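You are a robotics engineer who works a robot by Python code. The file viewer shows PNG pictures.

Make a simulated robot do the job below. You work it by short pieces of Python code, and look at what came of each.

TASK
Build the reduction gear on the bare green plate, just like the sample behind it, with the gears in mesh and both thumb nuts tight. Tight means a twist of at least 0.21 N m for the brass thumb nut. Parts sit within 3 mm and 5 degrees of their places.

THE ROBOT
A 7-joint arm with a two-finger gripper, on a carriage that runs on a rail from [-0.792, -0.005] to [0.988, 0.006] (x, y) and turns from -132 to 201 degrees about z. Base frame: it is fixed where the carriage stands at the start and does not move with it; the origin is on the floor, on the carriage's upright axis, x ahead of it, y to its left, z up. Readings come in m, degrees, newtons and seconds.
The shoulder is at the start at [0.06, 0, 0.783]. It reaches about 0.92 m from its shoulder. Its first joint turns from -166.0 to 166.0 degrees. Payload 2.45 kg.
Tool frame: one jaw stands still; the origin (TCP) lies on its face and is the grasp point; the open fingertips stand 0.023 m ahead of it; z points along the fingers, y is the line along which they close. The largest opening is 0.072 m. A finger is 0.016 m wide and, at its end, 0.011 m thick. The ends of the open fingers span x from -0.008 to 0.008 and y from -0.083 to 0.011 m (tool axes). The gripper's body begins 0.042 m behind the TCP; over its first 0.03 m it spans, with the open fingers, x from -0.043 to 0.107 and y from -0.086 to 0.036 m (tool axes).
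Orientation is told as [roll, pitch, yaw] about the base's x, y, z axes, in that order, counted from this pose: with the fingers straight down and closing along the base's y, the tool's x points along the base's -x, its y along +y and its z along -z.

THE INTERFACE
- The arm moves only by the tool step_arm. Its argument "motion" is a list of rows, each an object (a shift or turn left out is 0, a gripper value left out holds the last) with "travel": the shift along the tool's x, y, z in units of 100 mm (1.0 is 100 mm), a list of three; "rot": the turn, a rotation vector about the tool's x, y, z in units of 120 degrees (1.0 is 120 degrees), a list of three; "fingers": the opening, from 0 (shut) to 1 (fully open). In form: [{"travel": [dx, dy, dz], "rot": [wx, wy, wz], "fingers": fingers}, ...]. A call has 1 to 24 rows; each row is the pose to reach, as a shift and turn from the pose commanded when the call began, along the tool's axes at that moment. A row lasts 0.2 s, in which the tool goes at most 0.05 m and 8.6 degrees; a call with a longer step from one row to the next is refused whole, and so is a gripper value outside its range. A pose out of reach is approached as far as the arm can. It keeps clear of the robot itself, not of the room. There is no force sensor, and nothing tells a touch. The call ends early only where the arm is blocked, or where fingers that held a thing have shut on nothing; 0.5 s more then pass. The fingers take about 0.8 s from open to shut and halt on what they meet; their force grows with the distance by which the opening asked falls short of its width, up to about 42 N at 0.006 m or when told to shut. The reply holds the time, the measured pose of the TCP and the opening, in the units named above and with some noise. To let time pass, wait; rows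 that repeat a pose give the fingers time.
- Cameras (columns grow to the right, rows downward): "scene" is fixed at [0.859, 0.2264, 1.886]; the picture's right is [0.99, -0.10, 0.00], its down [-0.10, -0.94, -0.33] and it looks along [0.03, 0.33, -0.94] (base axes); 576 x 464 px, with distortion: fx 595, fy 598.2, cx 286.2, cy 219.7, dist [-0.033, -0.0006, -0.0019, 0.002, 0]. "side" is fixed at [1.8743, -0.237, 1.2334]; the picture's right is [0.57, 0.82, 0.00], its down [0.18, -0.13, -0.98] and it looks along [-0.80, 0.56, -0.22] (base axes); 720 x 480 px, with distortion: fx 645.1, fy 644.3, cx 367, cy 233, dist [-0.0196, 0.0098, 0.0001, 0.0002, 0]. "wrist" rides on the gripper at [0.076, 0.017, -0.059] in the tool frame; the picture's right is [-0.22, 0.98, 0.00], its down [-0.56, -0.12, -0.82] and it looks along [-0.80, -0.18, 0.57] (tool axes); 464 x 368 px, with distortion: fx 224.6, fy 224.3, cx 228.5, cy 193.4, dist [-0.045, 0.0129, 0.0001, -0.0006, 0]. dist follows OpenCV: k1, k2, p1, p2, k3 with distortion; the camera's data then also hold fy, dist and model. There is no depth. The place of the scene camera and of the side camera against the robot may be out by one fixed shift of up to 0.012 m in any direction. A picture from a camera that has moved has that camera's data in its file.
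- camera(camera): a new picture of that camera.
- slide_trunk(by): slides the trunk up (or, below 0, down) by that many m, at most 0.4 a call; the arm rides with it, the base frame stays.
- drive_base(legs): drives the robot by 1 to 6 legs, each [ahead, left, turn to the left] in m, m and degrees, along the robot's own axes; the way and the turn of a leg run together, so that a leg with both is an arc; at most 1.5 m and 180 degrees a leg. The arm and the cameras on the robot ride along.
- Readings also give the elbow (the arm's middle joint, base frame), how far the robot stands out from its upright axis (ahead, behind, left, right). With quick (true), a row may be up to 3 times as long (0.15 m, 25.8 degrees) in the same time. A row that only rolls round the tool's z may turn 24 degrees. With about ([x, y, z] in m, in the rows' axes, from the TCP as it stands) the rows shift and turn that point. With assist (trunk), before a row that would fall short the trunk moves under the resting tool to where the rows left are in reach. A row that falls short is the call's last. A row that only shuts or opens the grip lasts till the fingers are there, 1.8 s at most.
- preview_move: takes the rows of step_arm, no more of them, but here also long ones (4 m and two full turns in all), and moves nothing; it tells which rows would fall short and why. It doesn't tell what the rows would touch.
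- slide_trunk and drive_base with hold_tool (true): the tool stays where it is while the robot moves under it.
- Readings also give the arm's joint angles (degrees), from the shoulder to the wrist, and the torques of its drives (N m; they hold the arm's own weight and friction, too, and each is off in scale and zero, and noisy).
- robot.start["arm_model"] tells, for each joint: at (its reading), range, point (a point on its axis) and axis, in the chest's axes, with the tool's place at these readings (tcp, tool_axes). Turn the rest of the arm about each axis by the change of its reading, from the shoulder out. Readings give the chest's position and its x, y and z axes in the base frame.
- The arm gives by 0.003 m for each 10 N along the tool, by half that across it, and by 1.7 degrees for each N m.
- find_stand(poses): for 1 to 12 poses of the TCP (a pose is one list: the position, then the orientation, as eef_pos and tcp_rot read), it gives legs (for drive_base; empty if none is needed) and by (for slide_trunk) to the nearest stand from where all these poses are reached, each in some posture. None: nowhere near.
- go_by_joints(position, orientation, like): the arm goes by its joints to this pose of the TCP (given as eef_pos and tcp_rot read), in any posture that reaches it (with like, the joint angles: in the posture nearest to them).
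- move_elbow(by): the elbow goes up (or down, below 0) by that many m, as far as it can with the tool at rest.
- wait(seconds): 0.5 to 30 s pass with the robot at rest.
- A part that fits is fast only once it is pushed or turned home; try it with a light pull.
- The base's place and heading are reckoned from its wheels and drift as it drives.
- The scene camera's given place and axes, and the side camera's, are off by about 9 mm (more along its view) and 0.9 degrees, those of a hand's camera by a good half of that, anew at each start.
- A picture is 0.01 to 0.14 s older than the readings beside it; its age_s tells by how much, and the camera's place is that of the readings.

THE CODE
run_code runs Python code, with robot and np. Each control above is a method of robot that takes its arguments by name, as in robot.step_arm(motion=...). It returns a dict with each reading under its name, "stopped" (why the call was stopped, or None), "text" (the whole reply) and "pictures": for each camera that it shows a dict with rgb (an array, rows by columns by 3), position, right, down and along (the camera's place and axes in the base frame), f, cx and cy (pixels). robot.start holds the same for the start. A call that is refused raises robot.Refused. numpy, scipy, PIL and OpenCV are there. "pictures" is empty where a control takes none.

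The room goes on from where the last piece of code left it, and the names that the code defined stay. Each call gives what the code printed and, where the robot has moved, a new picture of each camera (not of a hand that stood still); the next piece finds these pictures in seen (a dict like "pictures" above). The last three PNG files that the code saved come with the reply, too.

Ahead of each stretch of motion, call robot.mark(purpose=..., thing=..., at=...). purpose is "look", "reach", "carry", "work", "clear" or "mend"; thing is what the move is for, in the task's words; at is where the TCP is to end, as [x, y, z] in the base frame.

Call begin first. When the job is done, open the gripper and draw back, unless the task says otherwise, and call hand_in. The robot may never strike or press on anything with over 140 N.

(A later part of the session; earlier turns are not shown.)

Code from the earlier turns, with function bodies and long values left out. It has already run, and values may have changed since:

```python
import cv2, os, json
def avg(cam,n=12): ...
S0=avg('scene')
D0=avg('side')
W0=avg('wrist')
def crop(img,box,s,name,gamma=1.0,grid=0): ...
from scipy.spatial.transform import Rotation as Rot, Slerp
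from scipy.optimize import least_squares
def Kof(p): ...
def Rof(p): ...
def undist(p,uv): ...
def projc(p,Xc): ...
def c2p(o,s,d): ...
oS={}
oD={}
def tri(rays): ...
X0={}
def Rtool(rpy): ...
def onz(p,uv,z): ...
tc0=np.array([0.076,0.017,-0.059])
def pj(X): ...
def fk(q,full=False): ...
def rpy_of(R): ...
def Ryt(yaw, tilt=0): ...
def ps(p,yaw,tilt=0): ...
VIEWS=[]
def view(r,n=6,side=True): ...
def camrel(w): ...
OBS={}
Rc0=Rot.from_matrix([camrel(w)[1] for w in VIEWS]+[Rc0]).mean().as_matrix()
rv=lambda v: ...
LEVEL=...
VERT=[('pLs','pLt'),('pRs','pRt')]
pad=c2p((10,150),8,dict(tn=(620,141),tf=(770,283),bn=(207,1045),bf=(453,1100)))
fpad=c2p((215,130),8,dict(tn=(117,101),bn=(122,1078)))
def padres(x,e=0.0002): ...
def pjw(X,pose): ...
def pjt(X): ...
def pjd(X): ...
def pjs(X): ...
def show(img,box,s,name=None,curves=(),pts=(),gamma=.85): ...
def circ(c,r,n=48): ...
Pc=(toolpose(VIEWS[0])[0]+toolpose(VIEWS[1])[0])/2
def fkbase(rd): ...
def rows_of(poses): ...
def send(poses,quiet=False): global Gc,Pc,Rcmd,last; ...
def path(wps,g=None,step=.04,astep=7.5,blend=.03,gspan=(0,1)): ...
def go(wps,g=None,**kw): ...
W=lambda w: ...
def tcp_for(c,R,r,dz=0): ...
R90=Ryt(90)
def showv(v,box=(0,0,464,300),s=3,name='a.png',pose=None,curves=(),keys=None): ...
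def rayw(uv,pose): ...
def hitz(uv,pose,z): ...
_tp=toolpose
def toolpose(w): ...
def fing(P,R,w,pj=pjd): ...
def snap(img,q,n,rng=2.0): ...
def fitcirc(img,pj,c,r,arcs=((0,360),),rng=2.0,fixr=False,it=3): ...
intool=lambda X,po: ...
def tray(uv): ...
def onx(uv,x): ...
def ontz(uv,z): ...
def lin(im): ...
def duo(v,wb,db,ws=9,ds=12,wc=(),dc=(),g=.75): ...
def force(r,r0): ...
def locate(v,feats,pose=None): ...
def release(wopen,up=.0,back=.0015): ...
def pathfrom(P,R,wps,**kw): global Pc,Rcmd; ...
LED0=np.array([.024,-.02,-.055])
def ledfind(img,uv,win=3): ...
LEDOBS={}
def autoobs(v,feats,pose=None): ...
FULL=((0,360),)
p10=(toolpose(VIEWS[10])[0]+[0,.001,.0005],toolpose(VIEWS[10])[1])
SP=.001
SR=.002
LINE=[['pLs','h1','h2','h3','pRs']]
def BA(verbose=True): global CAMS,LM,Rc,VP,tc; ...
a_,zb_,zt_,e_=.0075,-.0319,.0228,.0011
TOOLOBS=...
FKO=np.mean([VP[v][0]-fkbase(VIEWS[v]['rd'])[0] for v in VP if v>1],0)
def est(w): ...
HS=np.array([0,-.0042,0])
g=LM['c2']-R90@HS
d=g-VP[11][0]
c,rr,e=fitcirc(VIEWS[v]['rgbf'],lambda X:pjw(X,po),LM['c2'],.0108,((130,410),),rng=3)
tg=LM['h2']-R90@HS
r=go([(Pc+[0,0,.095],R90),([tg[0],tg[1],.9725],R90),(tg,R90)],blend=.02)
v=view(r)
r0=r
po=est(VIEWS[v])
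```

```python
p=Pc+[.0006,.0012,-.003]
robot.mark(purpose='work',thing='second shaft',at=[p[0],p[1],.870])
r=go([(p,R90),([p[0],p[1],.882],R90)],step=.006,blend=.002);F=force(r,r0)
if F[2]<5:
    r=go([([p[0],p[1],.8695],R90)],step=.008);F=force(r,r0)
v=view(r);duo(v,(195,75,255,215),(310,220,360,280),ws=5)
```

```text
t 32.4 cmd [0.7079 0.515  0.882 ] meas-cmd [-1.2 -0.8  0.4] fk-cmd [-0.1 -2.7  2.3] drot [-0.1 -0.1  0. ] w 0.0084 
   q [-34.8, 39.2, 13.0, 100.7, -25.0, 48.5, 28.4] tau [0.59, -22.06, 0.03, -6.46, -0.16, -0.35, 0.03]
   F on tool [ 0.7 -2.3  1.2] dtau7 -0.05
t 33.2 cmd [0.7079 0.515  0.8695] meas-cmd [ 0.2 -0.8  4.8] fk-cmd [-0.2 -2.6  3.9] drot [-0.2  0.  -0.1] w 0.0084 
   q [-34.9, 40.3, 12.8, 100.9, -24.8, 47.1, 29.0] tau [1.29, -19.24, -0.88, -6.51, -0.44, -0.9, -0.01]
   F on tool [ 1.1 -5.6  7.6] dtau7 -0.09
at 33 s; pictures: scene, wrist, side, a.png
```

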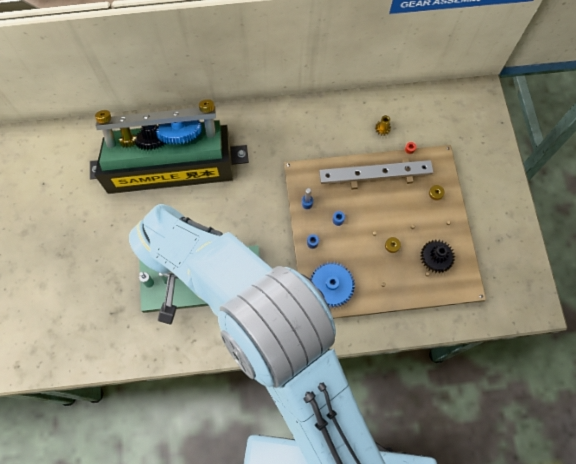

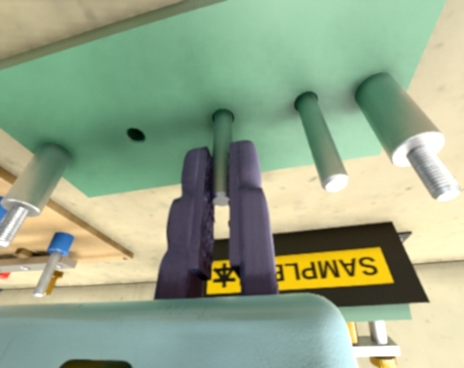

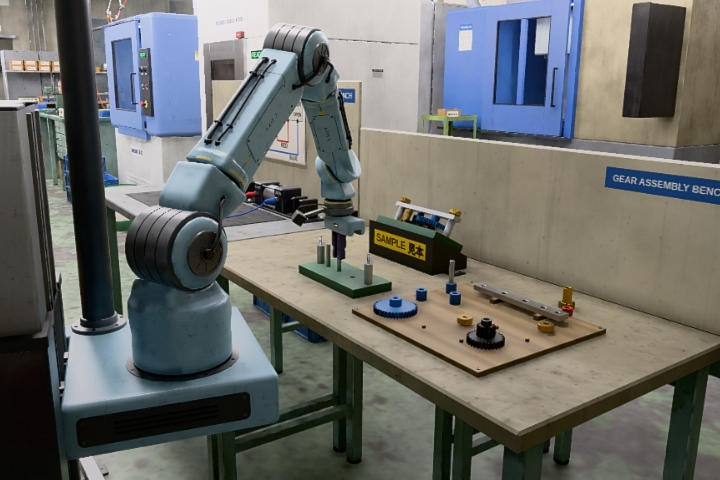

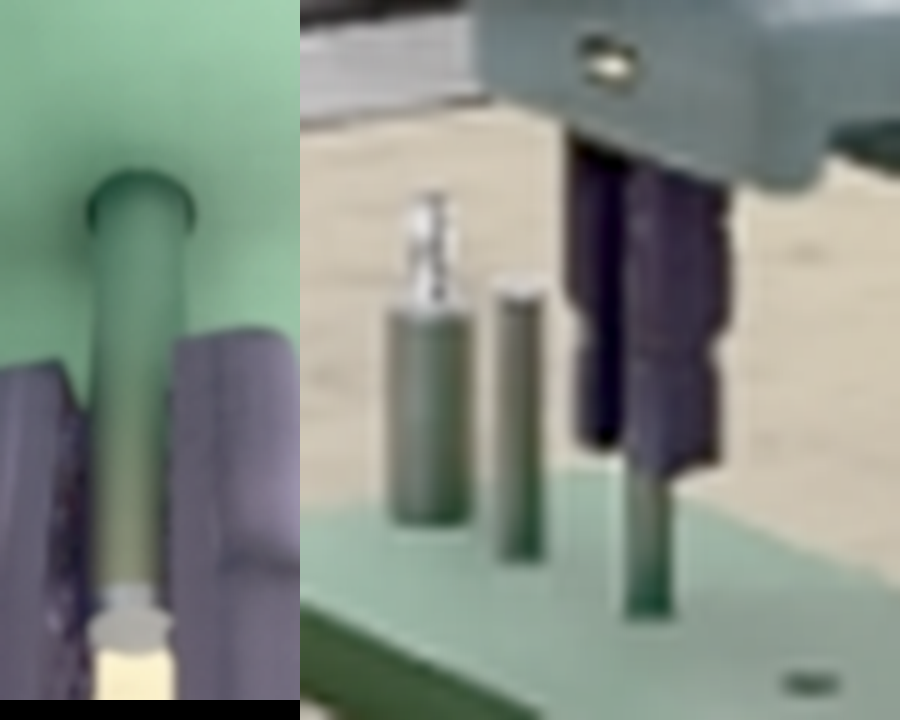

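```python
p=np.array([.7079,.5145,.8715])
robot.mark(purpose='clear',thing='second shaft',at=p.tolist())
r=send([(p,R90,None),(p,R90,W(.02))]);v=view(r);vrel2=v
g3=LM['c3']-R90@HS;g3[2]=.8775;a=g3+[-.002,.001,0]
robot.mark(purpose='reach',thing='third shaft',at=g3.tolist())
p1=p+[-.0015,0,.001]
r=send([(p1,R90,None)]+pathfrom(p1,R90,[([p1[0],p1[1],.94],R90),([a[0],a[1],.94],R90),(a,R90)],blend=.025));v=view(r)
po=est(VIEWS[v]);c,rr,e=fitcirc(VIEWS[v]['rgbf'],lambda X:pjw(X,po),LM['c3'],.0108,((130,410),),rng=3)
print(c,rr,e,'holder in tool',intool(c,po)*1e3)
_=showv(v,(130,60,330,220),4,pose=po)
```

```text
t 33.9 cmd [0.7079 0.5145 0.8715] meas-cmd [-1.   1.1 -0.5] fk-cmd [-0.8 -0.7  1.6] drot [ 0.2 -0.2 -0. ] w 0.0207 
   q [-35.2, 40.3, 12.5, 100.9, -25.0, 46.6, 29.5] tau [-0.36, -22.89, -0.04, -5.67, 0.03, 0.09, 0.12]
t 36.8 cmd [0.9371 0.641  0.8775] meas-cmd [2.  1.1 2.6] fk-cmd [ 2.6 -1.1  3.9] drot [ 0.1 -0.2 -0. ] w 0.0207 
   q [-9.7, 45.3, 11.1, 87.7, -25.6, 56.0, -3.1] tau [-0.46, -24.73, -0.25, -6.3, -0.09, 0.0, 0.11]
[0.9443 0.641  0.8314] 0.011061054521664409 0.3995141429096706 holder in tool [ 0.5306 -5.4202 49.3966]
{'s3': (360, 525), 'b1': (188, 489), 'tBL': (585, 484), 'c3': (367, 236)}
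at 37 s; pictures: scene, wrist, side, a.png
```

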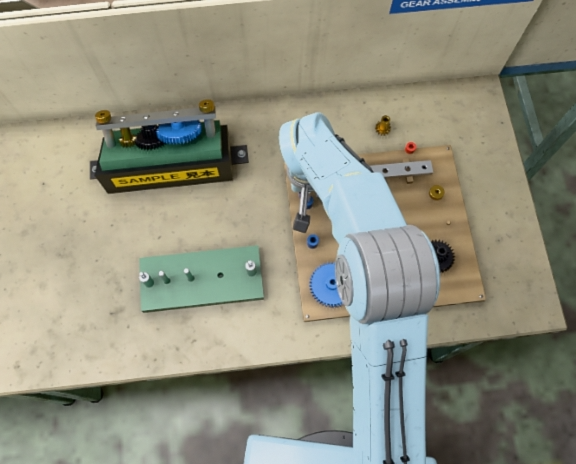

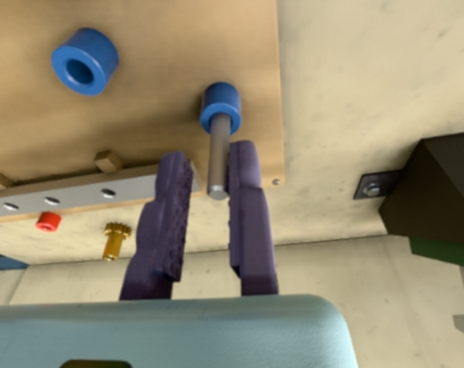

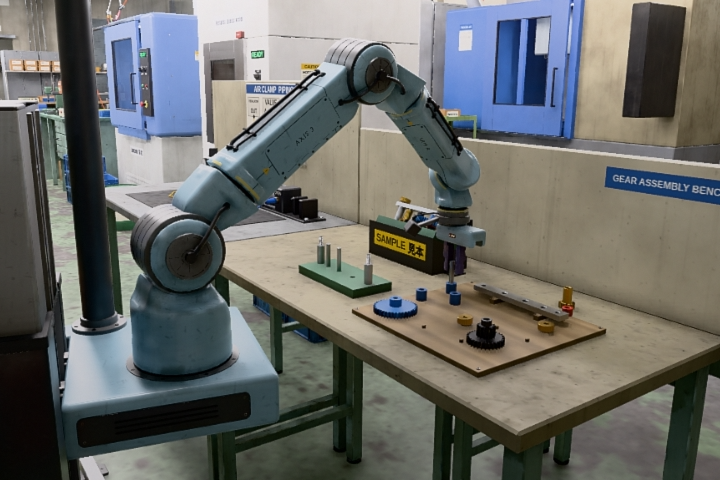

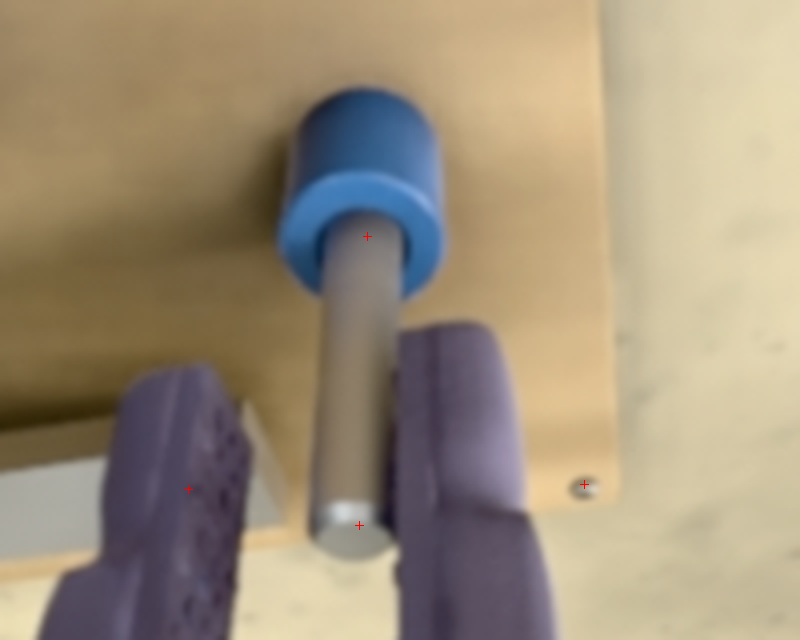

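```python
def rebase(v,k=1.0,pose=None):
    global Pc
    P=(pose or est(VIEWS[v]))[0];Pc=Pc+k*(P-Pc)
rebase(v)
tg=Pc+[.0012,-.0004,-.0025]
robot.mark(purpose='reach',thing='third shaft',at=tg.tolist())
r=send([(tg,R90,None),(tg,R90,0)]);v=view(r);vg=v
po=est(VIEWS[v]);c,rr,e=fitcirc(VIEWS[v]['rgbf'],lambda X:pjw(X,po),LM['c3'],.0108,((130,410),),rng=3);print('holder in tool',intool(c,po)*1e3,po[0])
tg=LM['h3']-R90@HS;tg[2]=.8945
robot.mark(purpose='carry',thing='third shaft',at=tg.tolist())
r=go([(Pc+[0,0,.095],R90),([tg[0],tg[1],.9725],R90),(tg,R90)],blend=.02);v=view(r);r0=r
po=est(VIEWS[v]);print('hole in tool',intool(LM['h3'],po)*1e3)
duo(v,(195,70,255,215),(325,225,375,285),ws=6,wc=[pjw(circ(LM['h3'],.0052),po),pjt(circ(HS+[0,0,.069],.004))])
```

```text
t 38.2 cmd [0.94   0.6411 0.8782] meas-cmd [-1.9 -0.5 -1. ] fk-cmd [-1.3 -1.3  0.1] drot [ 0.2 -0.3 -0. ] w 0.0086 
   q [-9.9, 45.5, 11.0, 87.9, -25.7, 55.4, -2.8] tau [-2.2, -22.95, 0.87, -5.07, 0.3, 0.48, 0.08]
holder in tool [ 1.1905 -4.7728 46.442 ] [0.9379 0.6413 0.8778]
t 40.9 cmd [0.7617 0.514  0.8945] meas-cmd [-3.   1.4 -2. ] fk-cmd [-2.2  0.1 -2.6] drot [ 0.1 -0.1 -0. ] w 0.0086 
   q [-29.0, 36.1, 13.4, 105.6, -24.5, 46.2, 24.4] tau [-0.23, -21.39, -0.5, -5.6, -0.12, 0.24, 0.09]
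hole in tool [ 1.7356 -6.9451 71.5455]
at 41 s; pictures: scene, wrist, side, a.png
```

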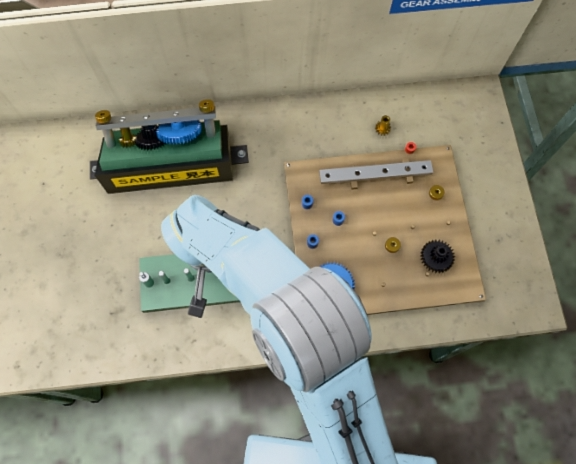

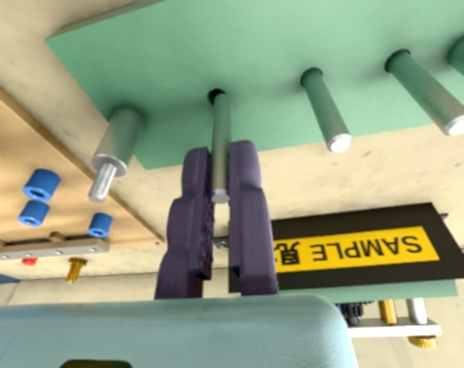

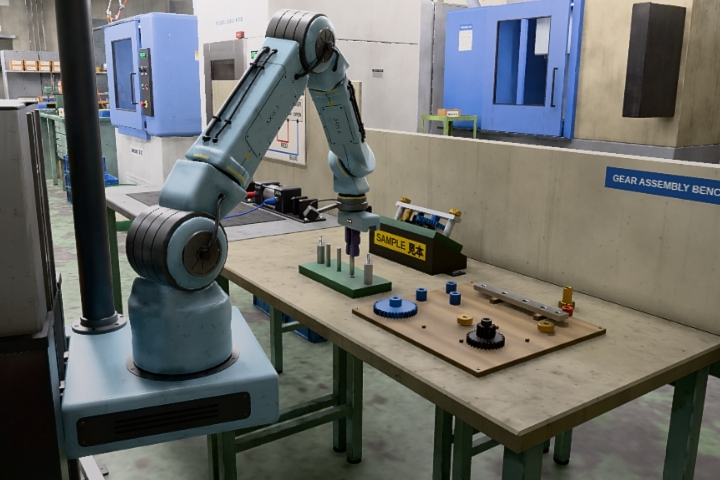

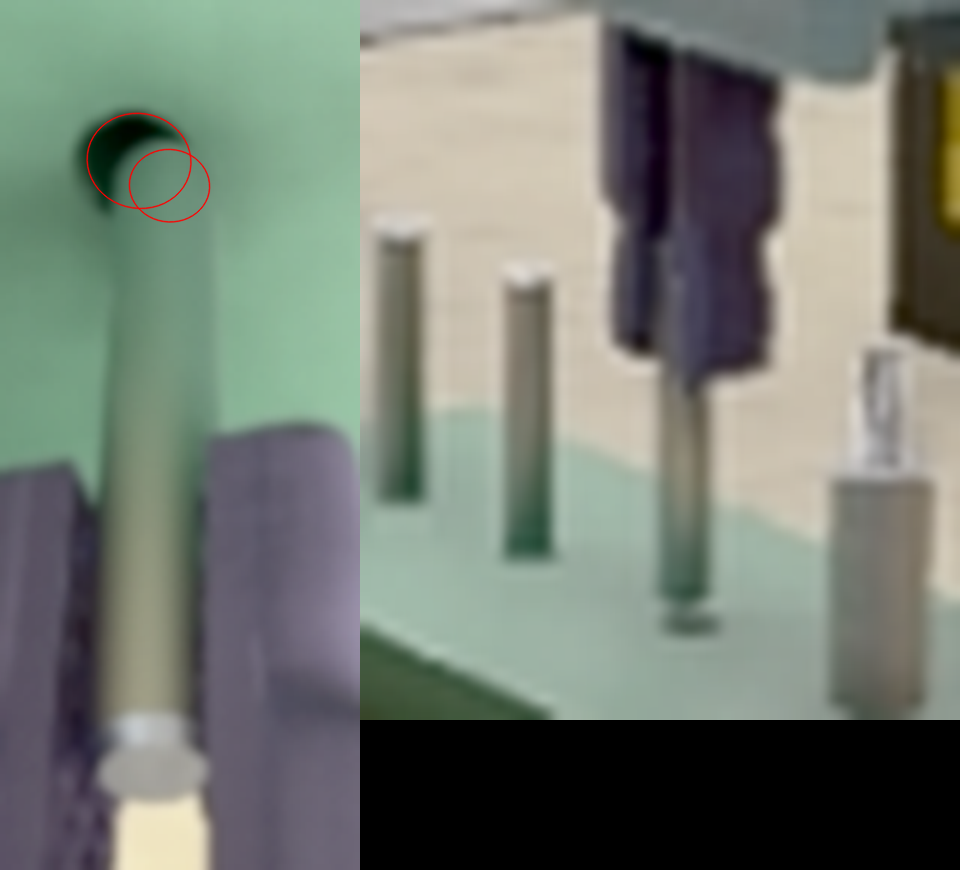

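```python
Pc=Pc+[-.0018,0,-.0025]   # undo my re-basing of the commanded pose
p=Pc+[.0030,-.0007,0]
robot.mark(purpose='work',thing='third shaft',at=[p[0],p[1],.870])
r=send([(p,R90,None),(p-[0,0,.001],R90,None),(p-[0,0,.005],R90,None),(p-[0,0,.010],R90,None)]);F=force(r,r0)
if F[2]<5:
    r=go([([p[0],p[1],.8695],R90)],step=.008);F=force(r,r0)
v=view(r);duo(v,(195,75,255,215),(325,225,375,285),ws=5)
```

```text
t 42.1 cmd [0.7629 0.5133 0.882 ] meas-cmd [-1.7  1.5  1.3] fk-cmd [ 0.  -0.2  1.2] drot [ 0.4 -0.1 -0.1] w 0.0086 
   q [-29.1, 36.6, 12.9, 106.6, -24.5, 44.1, 25.4] tau [-1.15, -19.87, 0.48, -4.32, 0.25, 0.53, 0.1]
   F on tool [1.3 2.3 2.5] dtau7 0.01
t 42.9 cmd [0.7629 0.5133 0.8695] meas-cmd [-1.6  1.9  3.1] fk-cmd [-0.1  0.3  3.2] drot [ 0.7 -0.1 -0.1] w 0.0086 
   q [-29.5, 37.6, 12.4, 107.0, -24.5, 42.1, 26.4] tau [-2.26, -16.85, 1.28, -1.92, 0.56, 0.86, 0.13]
   F on tool [2.4 5.1 8. ] dtau7 0.04
at 43 s; pictures: scene, wrist, side, a.png
```

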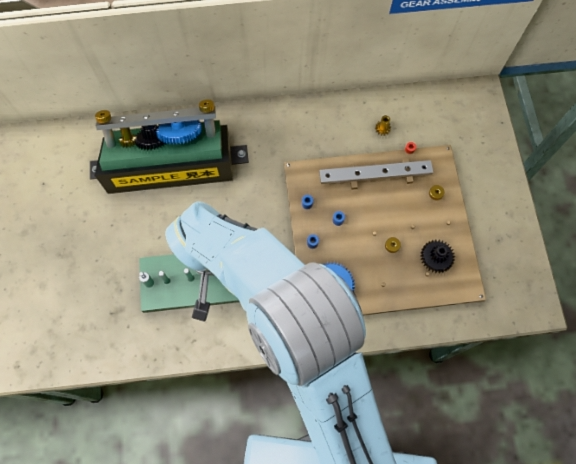

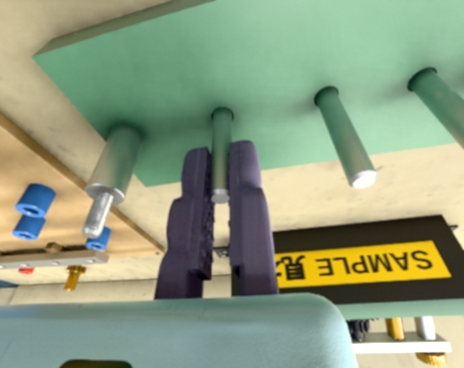

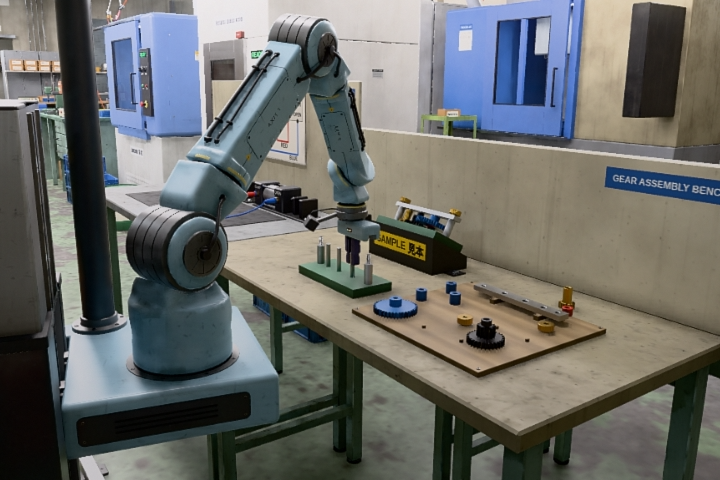

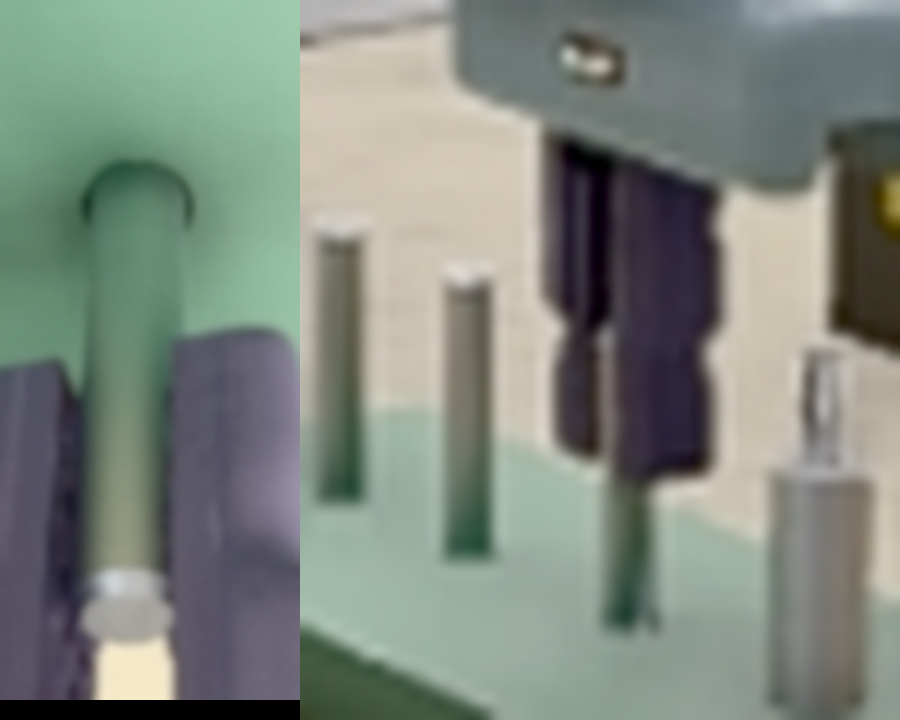

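```python
p=np.array([.7629,.5138,.8715])
robot.mark(purpose='clear',thing='third shaft',at=p.tolist())
r=send([(p,R90,None),(p,R90,W(.02))]);v=view(r);print(v,len(VIEWS))
for i,w in enumerate(VIEWS): 
    if i>=2: w['pose']=est(w)
toolpose=lambda w:w.get('pose') or est(w)
A=showv(16,(0,140,160,280),7,'a.png');B=showv(18,(0,20,464,300),3,'b.png')
```

```text
t 43.6 cmd [0.7629 0.5138 0.8715] meas-cmd [-1.7  1.6 -0.1] fk-cmd [-0.5 -1.6  1.4] drot [ 0.2 -0.2  0.1] w 0.0204 
   q [-29.4, 37.6, 12.6, 107.0, -24.4, 42.5, 26.0] tau [0.0, -21.13, 0.55, -5.56, 0.06, 0.22, 0.05]
20 21
{'s2': (169, 17), 'pin': (774, 817), 'red': (333, 601), 'b2': (759, 362), 'b3': (368, 416), 'b4': (85, 456)}
{'h1': (1189, 124), 'h2': (935, 174), 'h3': (655, 231), 'pRs': (334, 434), 'pRt': (293, 536), 'BL': (1348, 303), 'BR': (442, 448), 'FR': (136, 61), 's1': (24, 671), 's2': (18, 734), 's3': (253, 760), 'pin': (214, 782), 'red': (87, 729), 'b1': (281, 686), 'b2': (177, 695), 'b3': (86, 702), 'b4': (18, 708), 'tBL': (473, 668), 'bolt': (668, 673), 'c1': (116, 520), 'c2': (92, 602), 'c3': (297, 635)}
at 44 s; pictures: scene, wrist, side, a.png, b.png
```

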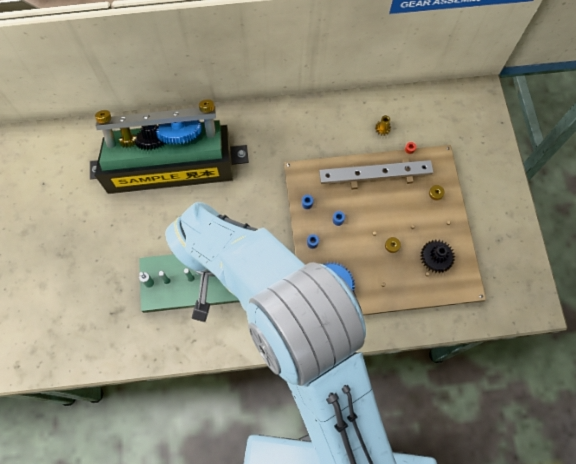

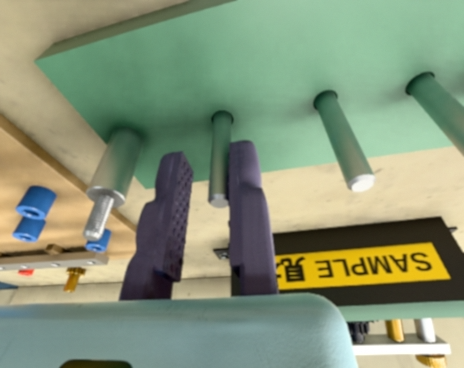

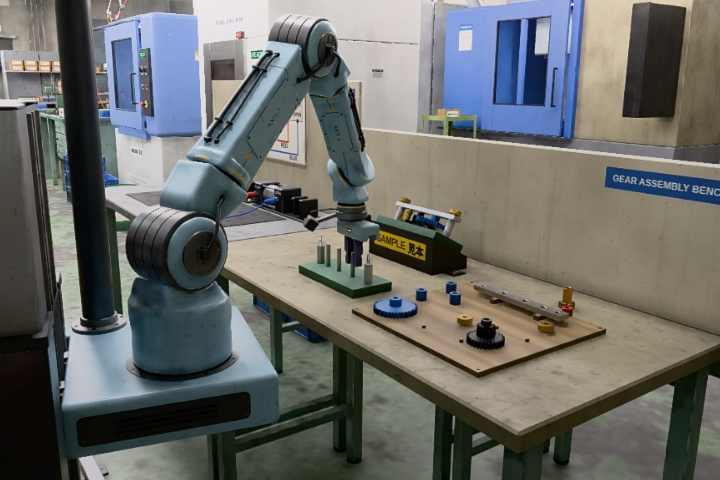

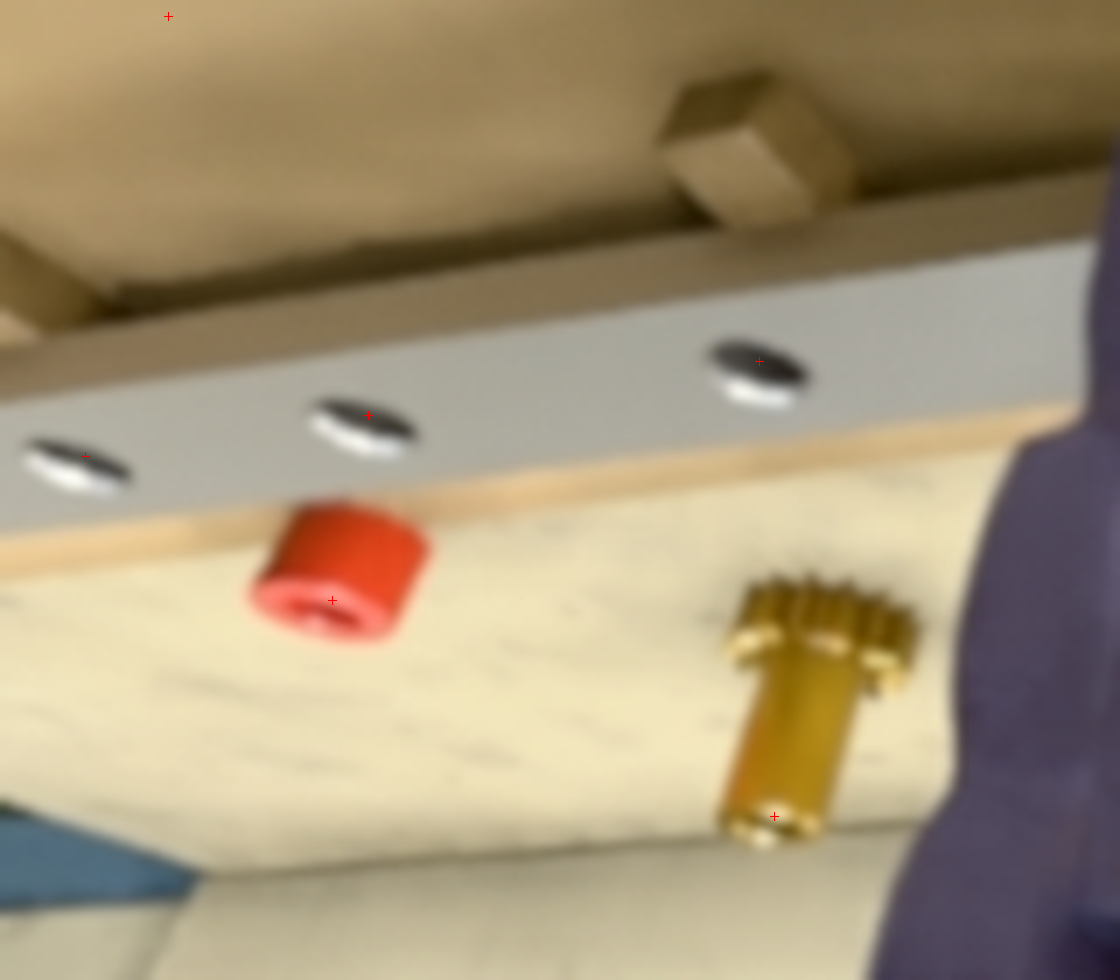

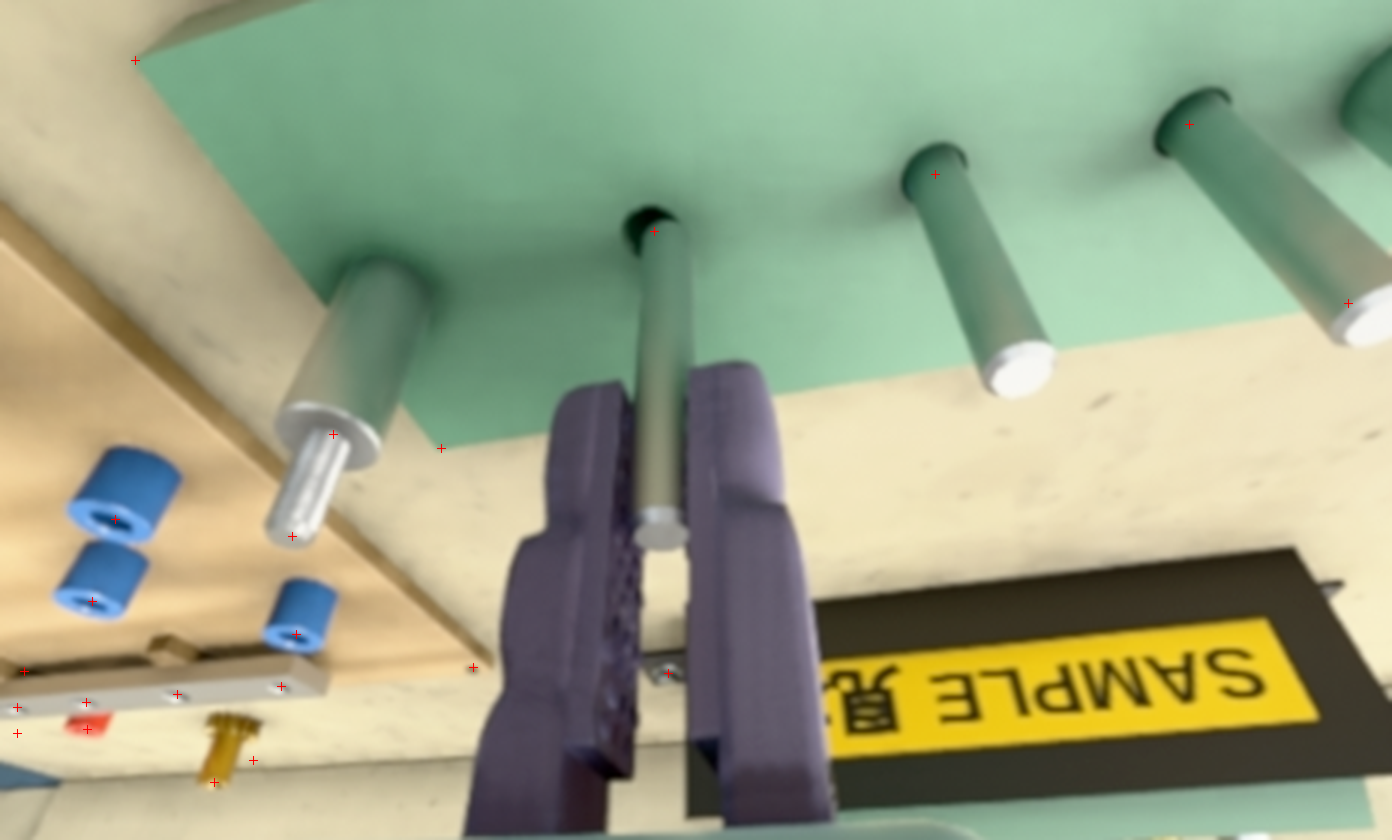

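```python
OBS[16]=c2p((0,140),7,dict(pin=(772,826),red=(324,610),b2=(758,373),b3=(363,427),b4=(77,467)))
OBS[16].update(c2p((130,60),4,dict(tBL=(586,488))))
autoobs(16,[('c2',.0108,((0,170),)),('c3',.0108,((130,410),))])
OBS[18]=c2p((0,20),3,dict(h1=(1193,124),h2=(935,174),h3=(651,231),pRs=(330,436),pRt=(290,537),BR=(440,449),FR=(135,61),c1=(111,522),c2=(89,603),c3=(293,636),pin=(213,782)))
autoobs(18,[('pRs',.009,((110,380),))])
autoobs(13,[('pRs',.009,((90,360),)),('pLs',.009,((180,450),)),('h3',.005,FULL),('pLt',.0035,((0,200),))])
for v in (1,2):
    for k in ('b1','b2','b3','b4','b5'): OBS[v].pop(k,None)
SP=.0005
s=BA()
for v in VP: print(v,'vis-est',np.round((VP[v][0]-toolpose(VIEWS[v])[0])*1e3,2),end='; ')
print()
for k in ['h1','h2','h3','pLs','pRs','pLt','red','pin','black','blue','nut1','nut2','b1','b2','b3','b4','b5','tBL','peg1']: print(k,LM[k])
def stack(c,levels): return [circ([c[0],c[1],z],r) for z,r in levels]
zt=.8113;ztab=.8025
cv=stack(LM['red'],[(LM['red'][2],.010),(zt,.010)])+stack(LM['pin'],[(LM['pin'][2],.008),(ztab+.012,.015),(ztab,.015)])
A=show(VIEWS[16]['rgb'],(25,200,145,270),8,'a.png',[pjw(c,VP[16]) for c in cv])
cv+=stack(LM['black'],[(LM['black'][2],.009),(zt+.031,.017),(zt+.012,.033),(zt,.033)])+stack(LM['blue'],[(LM['blue'][2],.012),(zt+.012,.042),(zt,.042)])+stack(LM['nut1'],[(LM['nut1'][2],.015),(zt+.004,.015),(zt,.009)])
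A=show(D0['rgb'],(365,280,585,355),7,'b.png',[pjd(c) for c in cv],gamma=.6)
```

```text
16 c2 [1.5 0.6] 11.28 0.14 | 16 c3 [1. 1.] 11.06 0.4 | 
18 pRs [1.5 0.7] 9.11 0.29 | 
13 pRs [2.8 1.6] 9.26 0.17 | 13 pLs [-1.4  1.1] 8.91 0.4 | 13 h3 [0.5 0.4] 4.98 0.38 | 13 pLt [-1.3  1.5] 3.59 0.37 | 
scene rms 0.17 {'BR': [-0.7, -0.0]}
side rms 0.14 {}
1 rms 0.27 {'tBL': [0.2, -0.6], 'peg4': [0.7, 0.1], 'c1': [0.0, 0.7]}
2 rms 0.17 {}
3 rms 0.33 {'c2': [-0.1, 0.6]}
4 rms 0.25 {}
10 rms 0.25 {'h1': [0.7, -0.2]}
11 rms 0.18 {}
13 rms 0.23 {}
16 rms 0.16 {}
18 rms 0.20 {}
tc [ 74.2132  15.3691 -53.5262] +- [0.3371 0.2669 0.2911] rot [-0.252   0.2539 -0.1299] +- [0.0639 0.0861 0.0889]
1 vis-est [-0.04 -0.49  0.76]; 2 vis-est [ 0.42  0.31 -0.12]; 3 vis-est [ 0.14 -0.02  0.18]; 4 vis-est [-0.08  0.08  0.37]; 10 vis-est [ 0.24 -0.04  0.27]; 11 vis-est [-0.5  -0.11  0.35]; 13 vis-est [ 0.28  0.04 -0.92]; 16 vis-est [-0.38 -0.15 -0.77]; 18 vis-est [-0.1   0.35 -0.33]; 
h1 [0.6672 0.5134 0.8206]
h2 [0.7116 0.5137 0.8206]
h3 [0.7661 0.5139 0.8206]
pLs [0.6342 0.5133 0.8638]
pRs [0.8245 0.5142 0.8639]
pLt [0.6343 0.5134 0.8854]
red [1.1622 0.7342 0.8253]
pin [1.1178 0.7908 0.8427]
black [1.1731 0.5079 0.8526]
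blue [0.969  0.4754 0.8381]
nut1 [1.0929 0.5372 0.8257]
nut2 [1.1955 0.633  0.8257]
b1 [0.989  0.6876 0.8309]
b2 [1.0475 0.6868 0.8309]
b3 [1.102  0.6858 0.8309]
b4 [1.1462 0.6854 0.8309]
b5 [1.1791 0.6847 0.831 ]
tBL [0.9157 0.7265 0.812 ]
peg1 [1.064  0.4661 0.8151]
at 44 s; pictures: a.png, b.png
```

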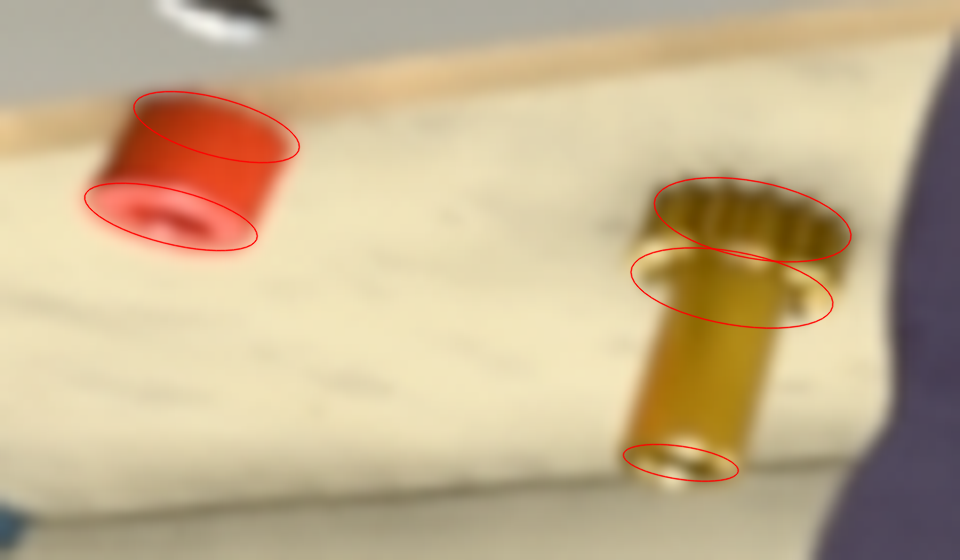

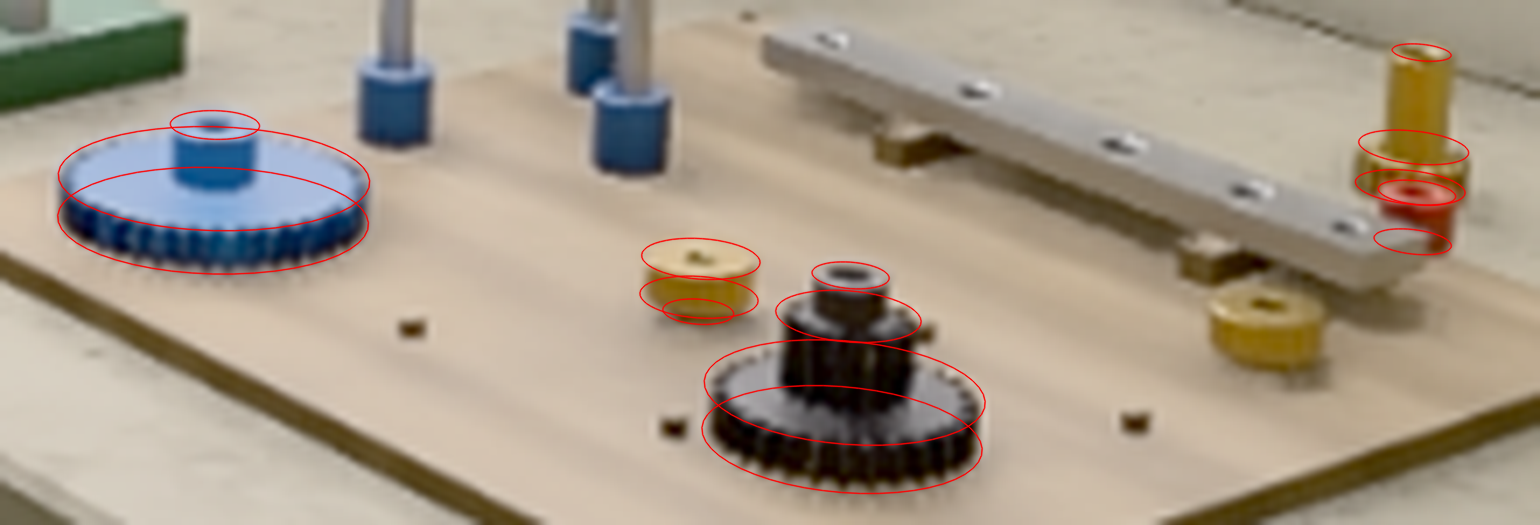

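```python
a=np.array([LM['red'][0]-.0092-.005,LM['red'][1],.856])
robot.mark(purpose='reach',thing='red spacer',at=[a[0]+.005,a[1],.8373])
p1=Pc+[-.0015,0,.001]
pp=[(p1,R90,None)]+pathfrom(p1,R90,[([p1[0],p1[1],.94],R90),([1.0,.645,.925],R90),([a[0],a[1],.895],R90),(a,R90)],blend=.025,g=W(.032),gspan=(.3,1))
print(len(pp),robot.preview_move(motion=rows_of(pp))['text'])
r=send(pp);v=view(r)
po=est(VIEWS[v]);c,rr,e=fitcirc(VIEWS[v]['rgbf'],lambda X:pjw(X,po),LM['red'],.01,FULL,rng=3)
print(c,rr,e,'in tool',intool(c,po)*1e3)
_=showv(v,(130,60,330,220),5,pose=po,curves=[pjw(circ(c,rr),po),pjw(circ(c-[0,0,.014],rr),po)])
```

```text
16 every row is in reach
t 47.3 cmd [1.148  0.7342 0.856 ] meas-cmd [-0.5 -0.4 -0.1] fk-cmd [ 0.6 -1.7  0.6] drot [ 0.2 -0.2  0.1] w 0.0325 
   q [5.1, 63.9, 9.6, 51.1, -31.4, 77.1, -31.8] tau [-0.02, -29.84, -0.02, -7.78, -0.06, -0.02, 0.15]
[1.1634 0.7338 0.8253] 0.009900750626639835 0.21464247030535713 in tool [  0.1421 -15.3834  30.9863]
{'red': (367, 441)}
at 47 s; pictures: scene, wrist, side, a.png
```

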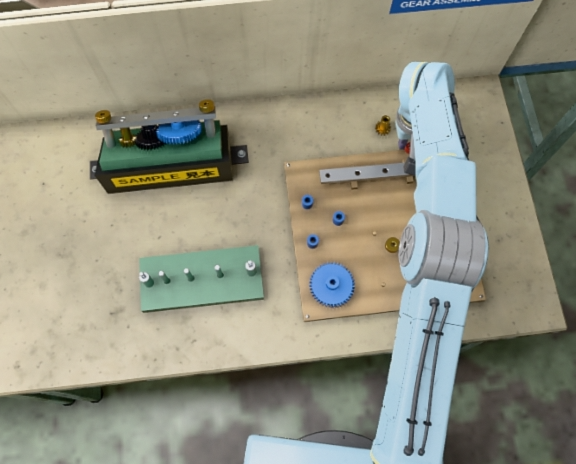

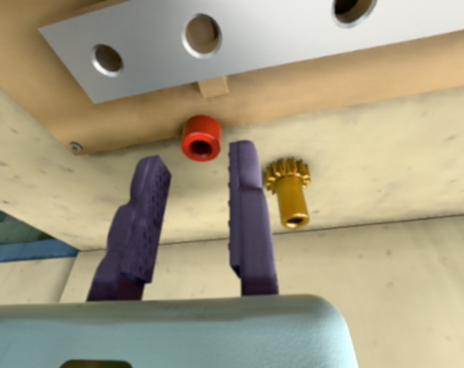

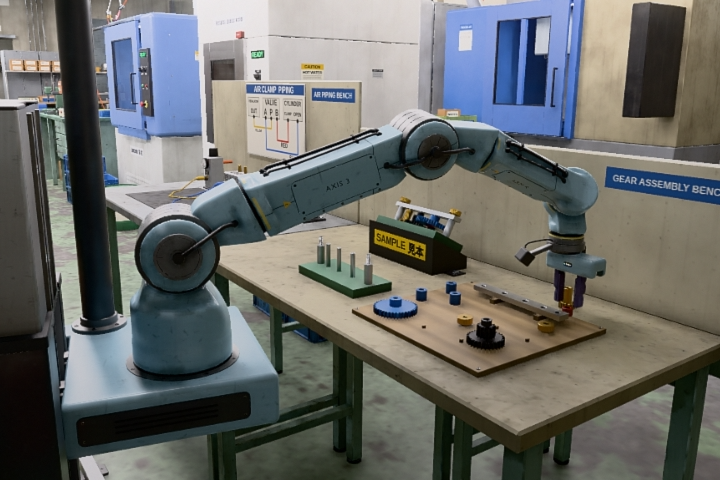

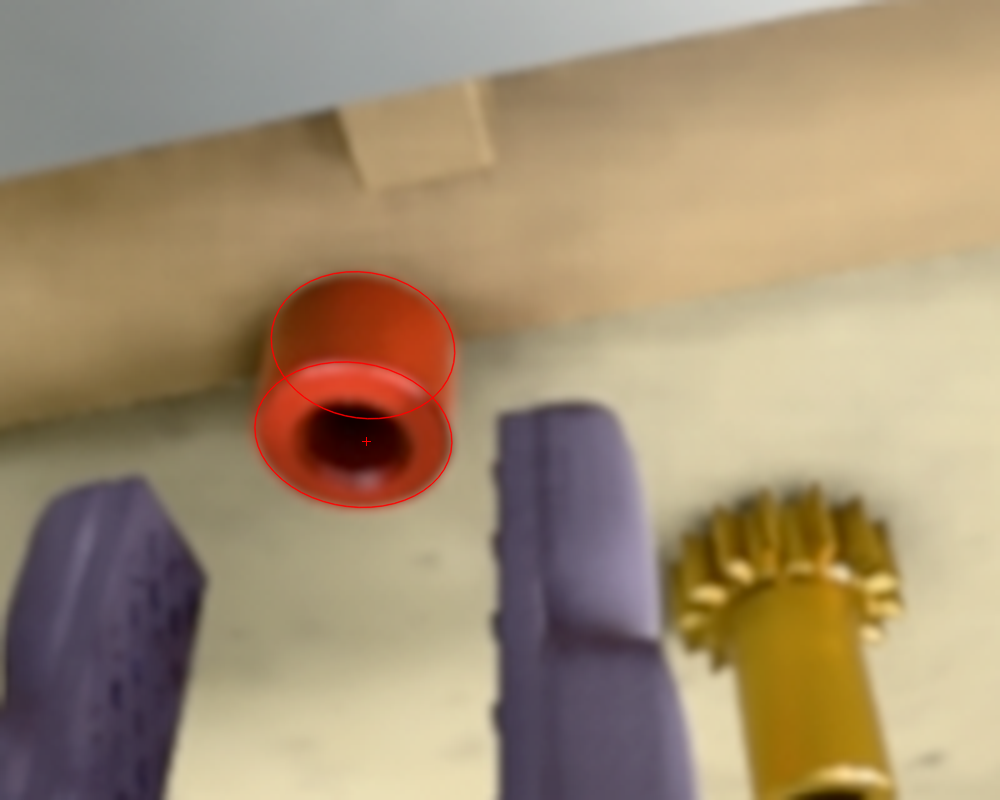

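```python
vred=v
tg=Pc+[.0057,-.0001,-.019]
robot.mark(purpose='reach',thing='red spacer',at=tg.tolist())
r=send(path([(tg-[.0015,0,0],R90)],step=.012)+[(tg,R90,None),(tg,R90,0)]);v=view(r);vg=v
po=est(VIEWS[v]);c,rr,e=fitcirc(VIEWS[v]['rgbf'],lambda X:pjw(X,po),[po[0][0]+.0092,c[1],c[2]],.01,((40,140),(220,330)),rng=3);HT=intool(c,po);print('in tool',HT*1e3,rr,e,po[0])
assert r['gripper_width']>.015
tg=LM['h3']-R90@HT;tg[2]=.9235
robot.mark(purpose='carry',thing='red spacer',at=tg.tolist())
r=go([(Pc+[0,0,.08],R90),([.82,.545,.945],R90),(tg,R90)],blend=.025);v=view(r);r0=r
po=est(VIEWS[v]);ZS=LM['h3'][2]+.0538
t3=np.r_[LM['h3'][:2],ZS];print('shaft in tool',intool(t3,po)*1e3)
duo(v,(170,60,255,200),(325,215,375,285),ws=6,wc=[pjw(circ(LM['h3'],.0052),po),pjw(circ(t3,.004),po),pjt(circ(HT,.01))])
```

```text
t 49.0 cmd [1.1537 0.7341 0.837 ] meas-cmd [-1.6 -1.   1.4] fk-cmd [-0.4 -2.   0.3] drot [ 0.2 -0.2 -0. ] w 0.0183 
   q [5.5, 65.5, 9.6, 51.1, -30.9, 75.2, -31.4] tau [-0.41, -29.96, -0.16, -7.32, -0.13, 0.02, 0.03]
in tool [-0.1121 -9.0681 11.6907] 0.009946862834065703 0.21112506634087363 [1.1527 0.7335 0.8369]
t 52.5 cmd [0.757  0.5138 0.9235] meas-cmd [-0.6 -2.3  4.2] fk-cmd [ 1.  -4.   3.3] drot [ 0.2 -0.2 -0. ] w 0.0183 
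   q [-29.2, 32.4, 13.6, 104.9, -24.3, 51.1, 22.1] tau [0.39, -19.83, 0.09, -5.97, 0.07, 0.07, 0.0]
shaft in tool [-2.4723 -8.5023 52.2514]
at 52 s; pictures: scene, wrist, side, a.png
```

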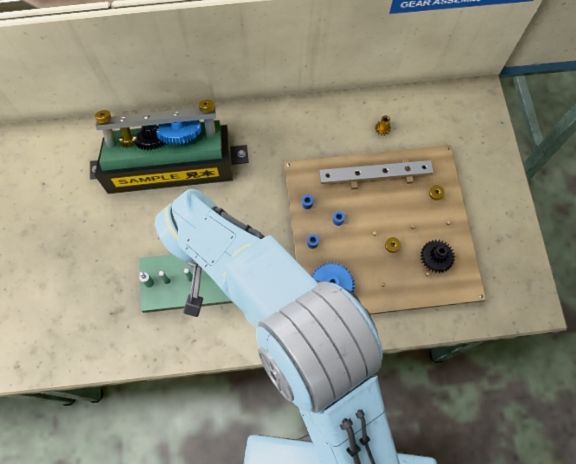

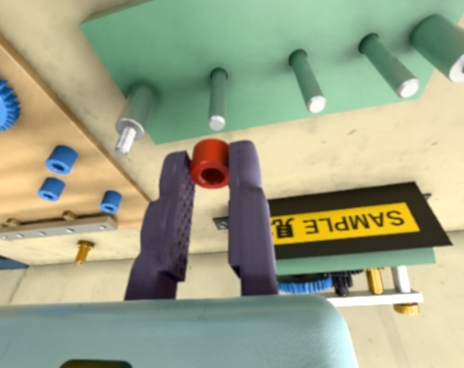

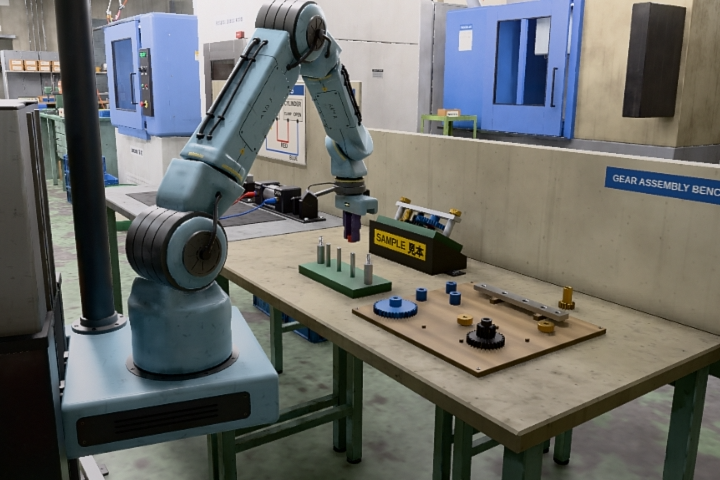

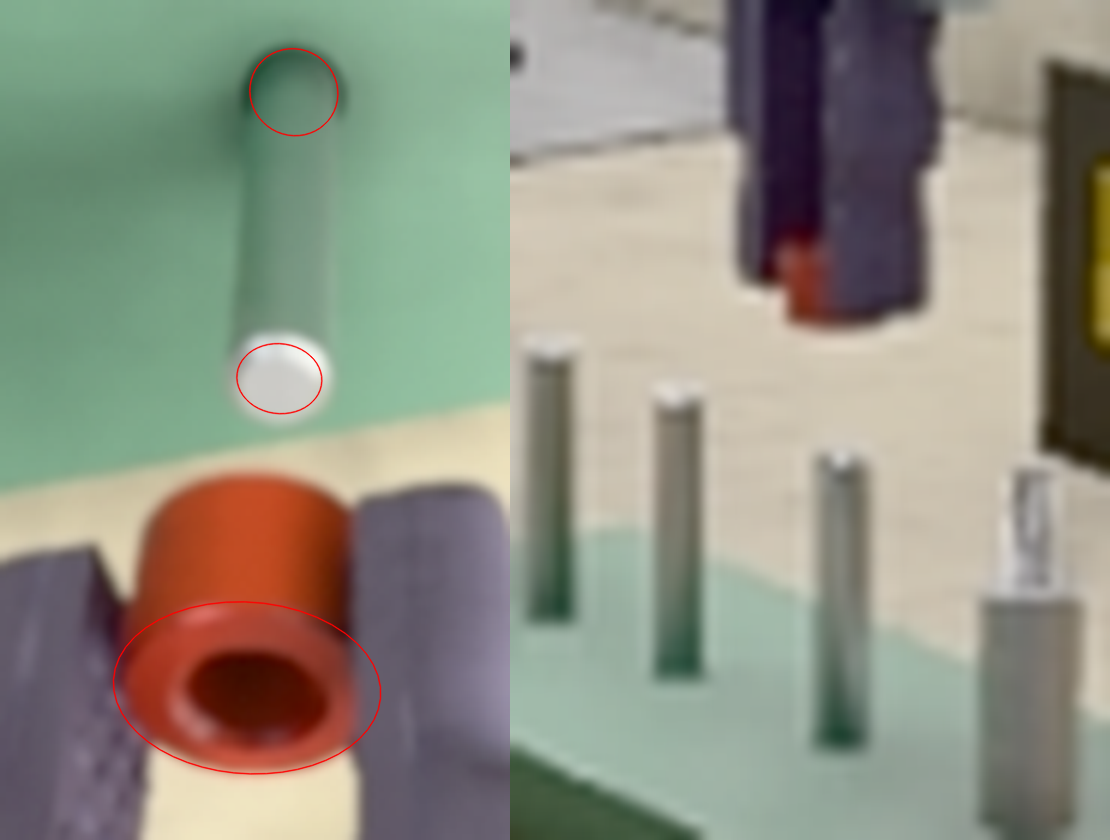

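```python
def edgepts(img,pj,c,r,arcs,rng):
    th=np.radians(np.concatenate([np.arange(a,b,8.) for a,b in arcs]));X=np.array(c)+r*np.c_[np.cos(th),np.sin(th),0*th];T=np.c_[-np.sin(th),np.cos(th),0*th]
    q=pj(X);t=pj(X+1e-4*T)-q;n=np.c_[t[:,1],-t[:,0]];n/=np.linalg.norm(n,axis=1)[:,None]
    return X,q,n
def localize(v,feats,verbose=True):
    po=est(VIEWS[v]);ob=[]
    for k,rr,arc in feats:
        q=pjw(LM[k],po)[0]
        if not(8<q[0]<456 and 8<q[1]<290): continue
        c,rad,e=fitcirc(VIEWS[v]['rgbf'],lambda X:pjw(X,po),LM[k],rr,arc,rng=2.5,it=3)
        if abs(rad-rr)<.0007 and e<.6 and np.linalg.norm(c-LM[k])<.003: ob.append((k,pjw(c,po)[0]))
        elif verbose: print('  reject',k,rad,e)
    if not ob: return po
    f=lambda x:(po[0]+x[:3],rv(x[3:])@po[1])
    s=least_squares(lambda x:np.r_[(pjw([LM[k] for k,_ in ob],f(x))-np.array([u for _,u in ob])).ravel()/.3,x[:3]/.0005,x[3:]/.0012],np.zeros(6),x_scale=.001,loss='soft_l1',f_scale=2)
    if verbose: print('  loc',[k for k,_ in ob],'shift',np.round(s.x[:3]*1e3,2),'res',np.round(s.fun[:-6]*.3,1))
    return f(s.x)
PR=('pRs',.0089,((100,380),));PL=('pLs',.0089,((170,430),))
po=localize(v,[PR])
for k in '123':
    c,rr,e=fitcirc(VIEWS[v]['rgbf'],lambda X:pjw(X,po),np.r_[LM['h'+k][:2],ZS-.0005],.0047,FULL,rng=3,it=4);LM['t'+k]=c;print(k,c,rr,e,(c-LM['h'+k])[:2]*1e3)
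T1,T2,T3=[('t'+k,.0047,FULL) for k in '123']
tg=LM['t3']-R90@HT;tg[2]=ZS+.0257+.003;tg[1]+=.0007
robot.mark(purpose='carry',thing='red spacer',at=[tg[0],tg[1],.8465])
r=go([(tg,R90)],step=.012);v=view(r);r0=r
po=localize(v,[PR,T2,T1]);d=LM['t3']-(po[0]+po[1]@(HT+[0,0,.014]));print('needed',d*1e3)
duo(v,(170,80,255,200),(325,225,375,285),ws=6,wc=[pjw(circ(LM['h3'],.0052),po),pjw(circ(LM['t3'],.005),po),pjt(circ(HT+[0,0,.014],.01))])
```

```text
loc ['pRs'] shift [ 0.18 -0.04  0.1 ] res [-0.  0.]
1 [0.6669 0.5138 0.8739] 0.005011963235645623 0.42363492201170466 [-0.2734  0.328 ]
2 [0.711  0.5141 0.8739] 0.00453875143033617 0.7101820036253464 [-0.5923  0.4168]
3 [0.7663 0.5142 0.8739] 0.004945888448301909 0.2792625813260645 [0.2559 0.367 ]
t 53.6 cmd [0.7573 0.5148 0.9031] meas-cmd [0.4 0.3 0.3] fk-cmd [ 1.  -1.6  0.9] drot [ 0.2 -0.2 -0. ] w 0.0183 
   q [-29.5, 34.8, 13.0, 105.3, -24.2, 47.8, 23.4] tau [0.04, -21.13, -0.21, -5.93, -0.06, 0.07, 0.06]
  reject t2 0.004722212965359033 0.6468074658019761
  loc ['pRs', 't1'] shift [ 0.12 -0.45  0.36] res [-0.1 -0.   0.   0. ]
needed [-0.3631 -0.5211 -4.5129]
at 54 s; pictures: scene, wrist, side, a.png
```

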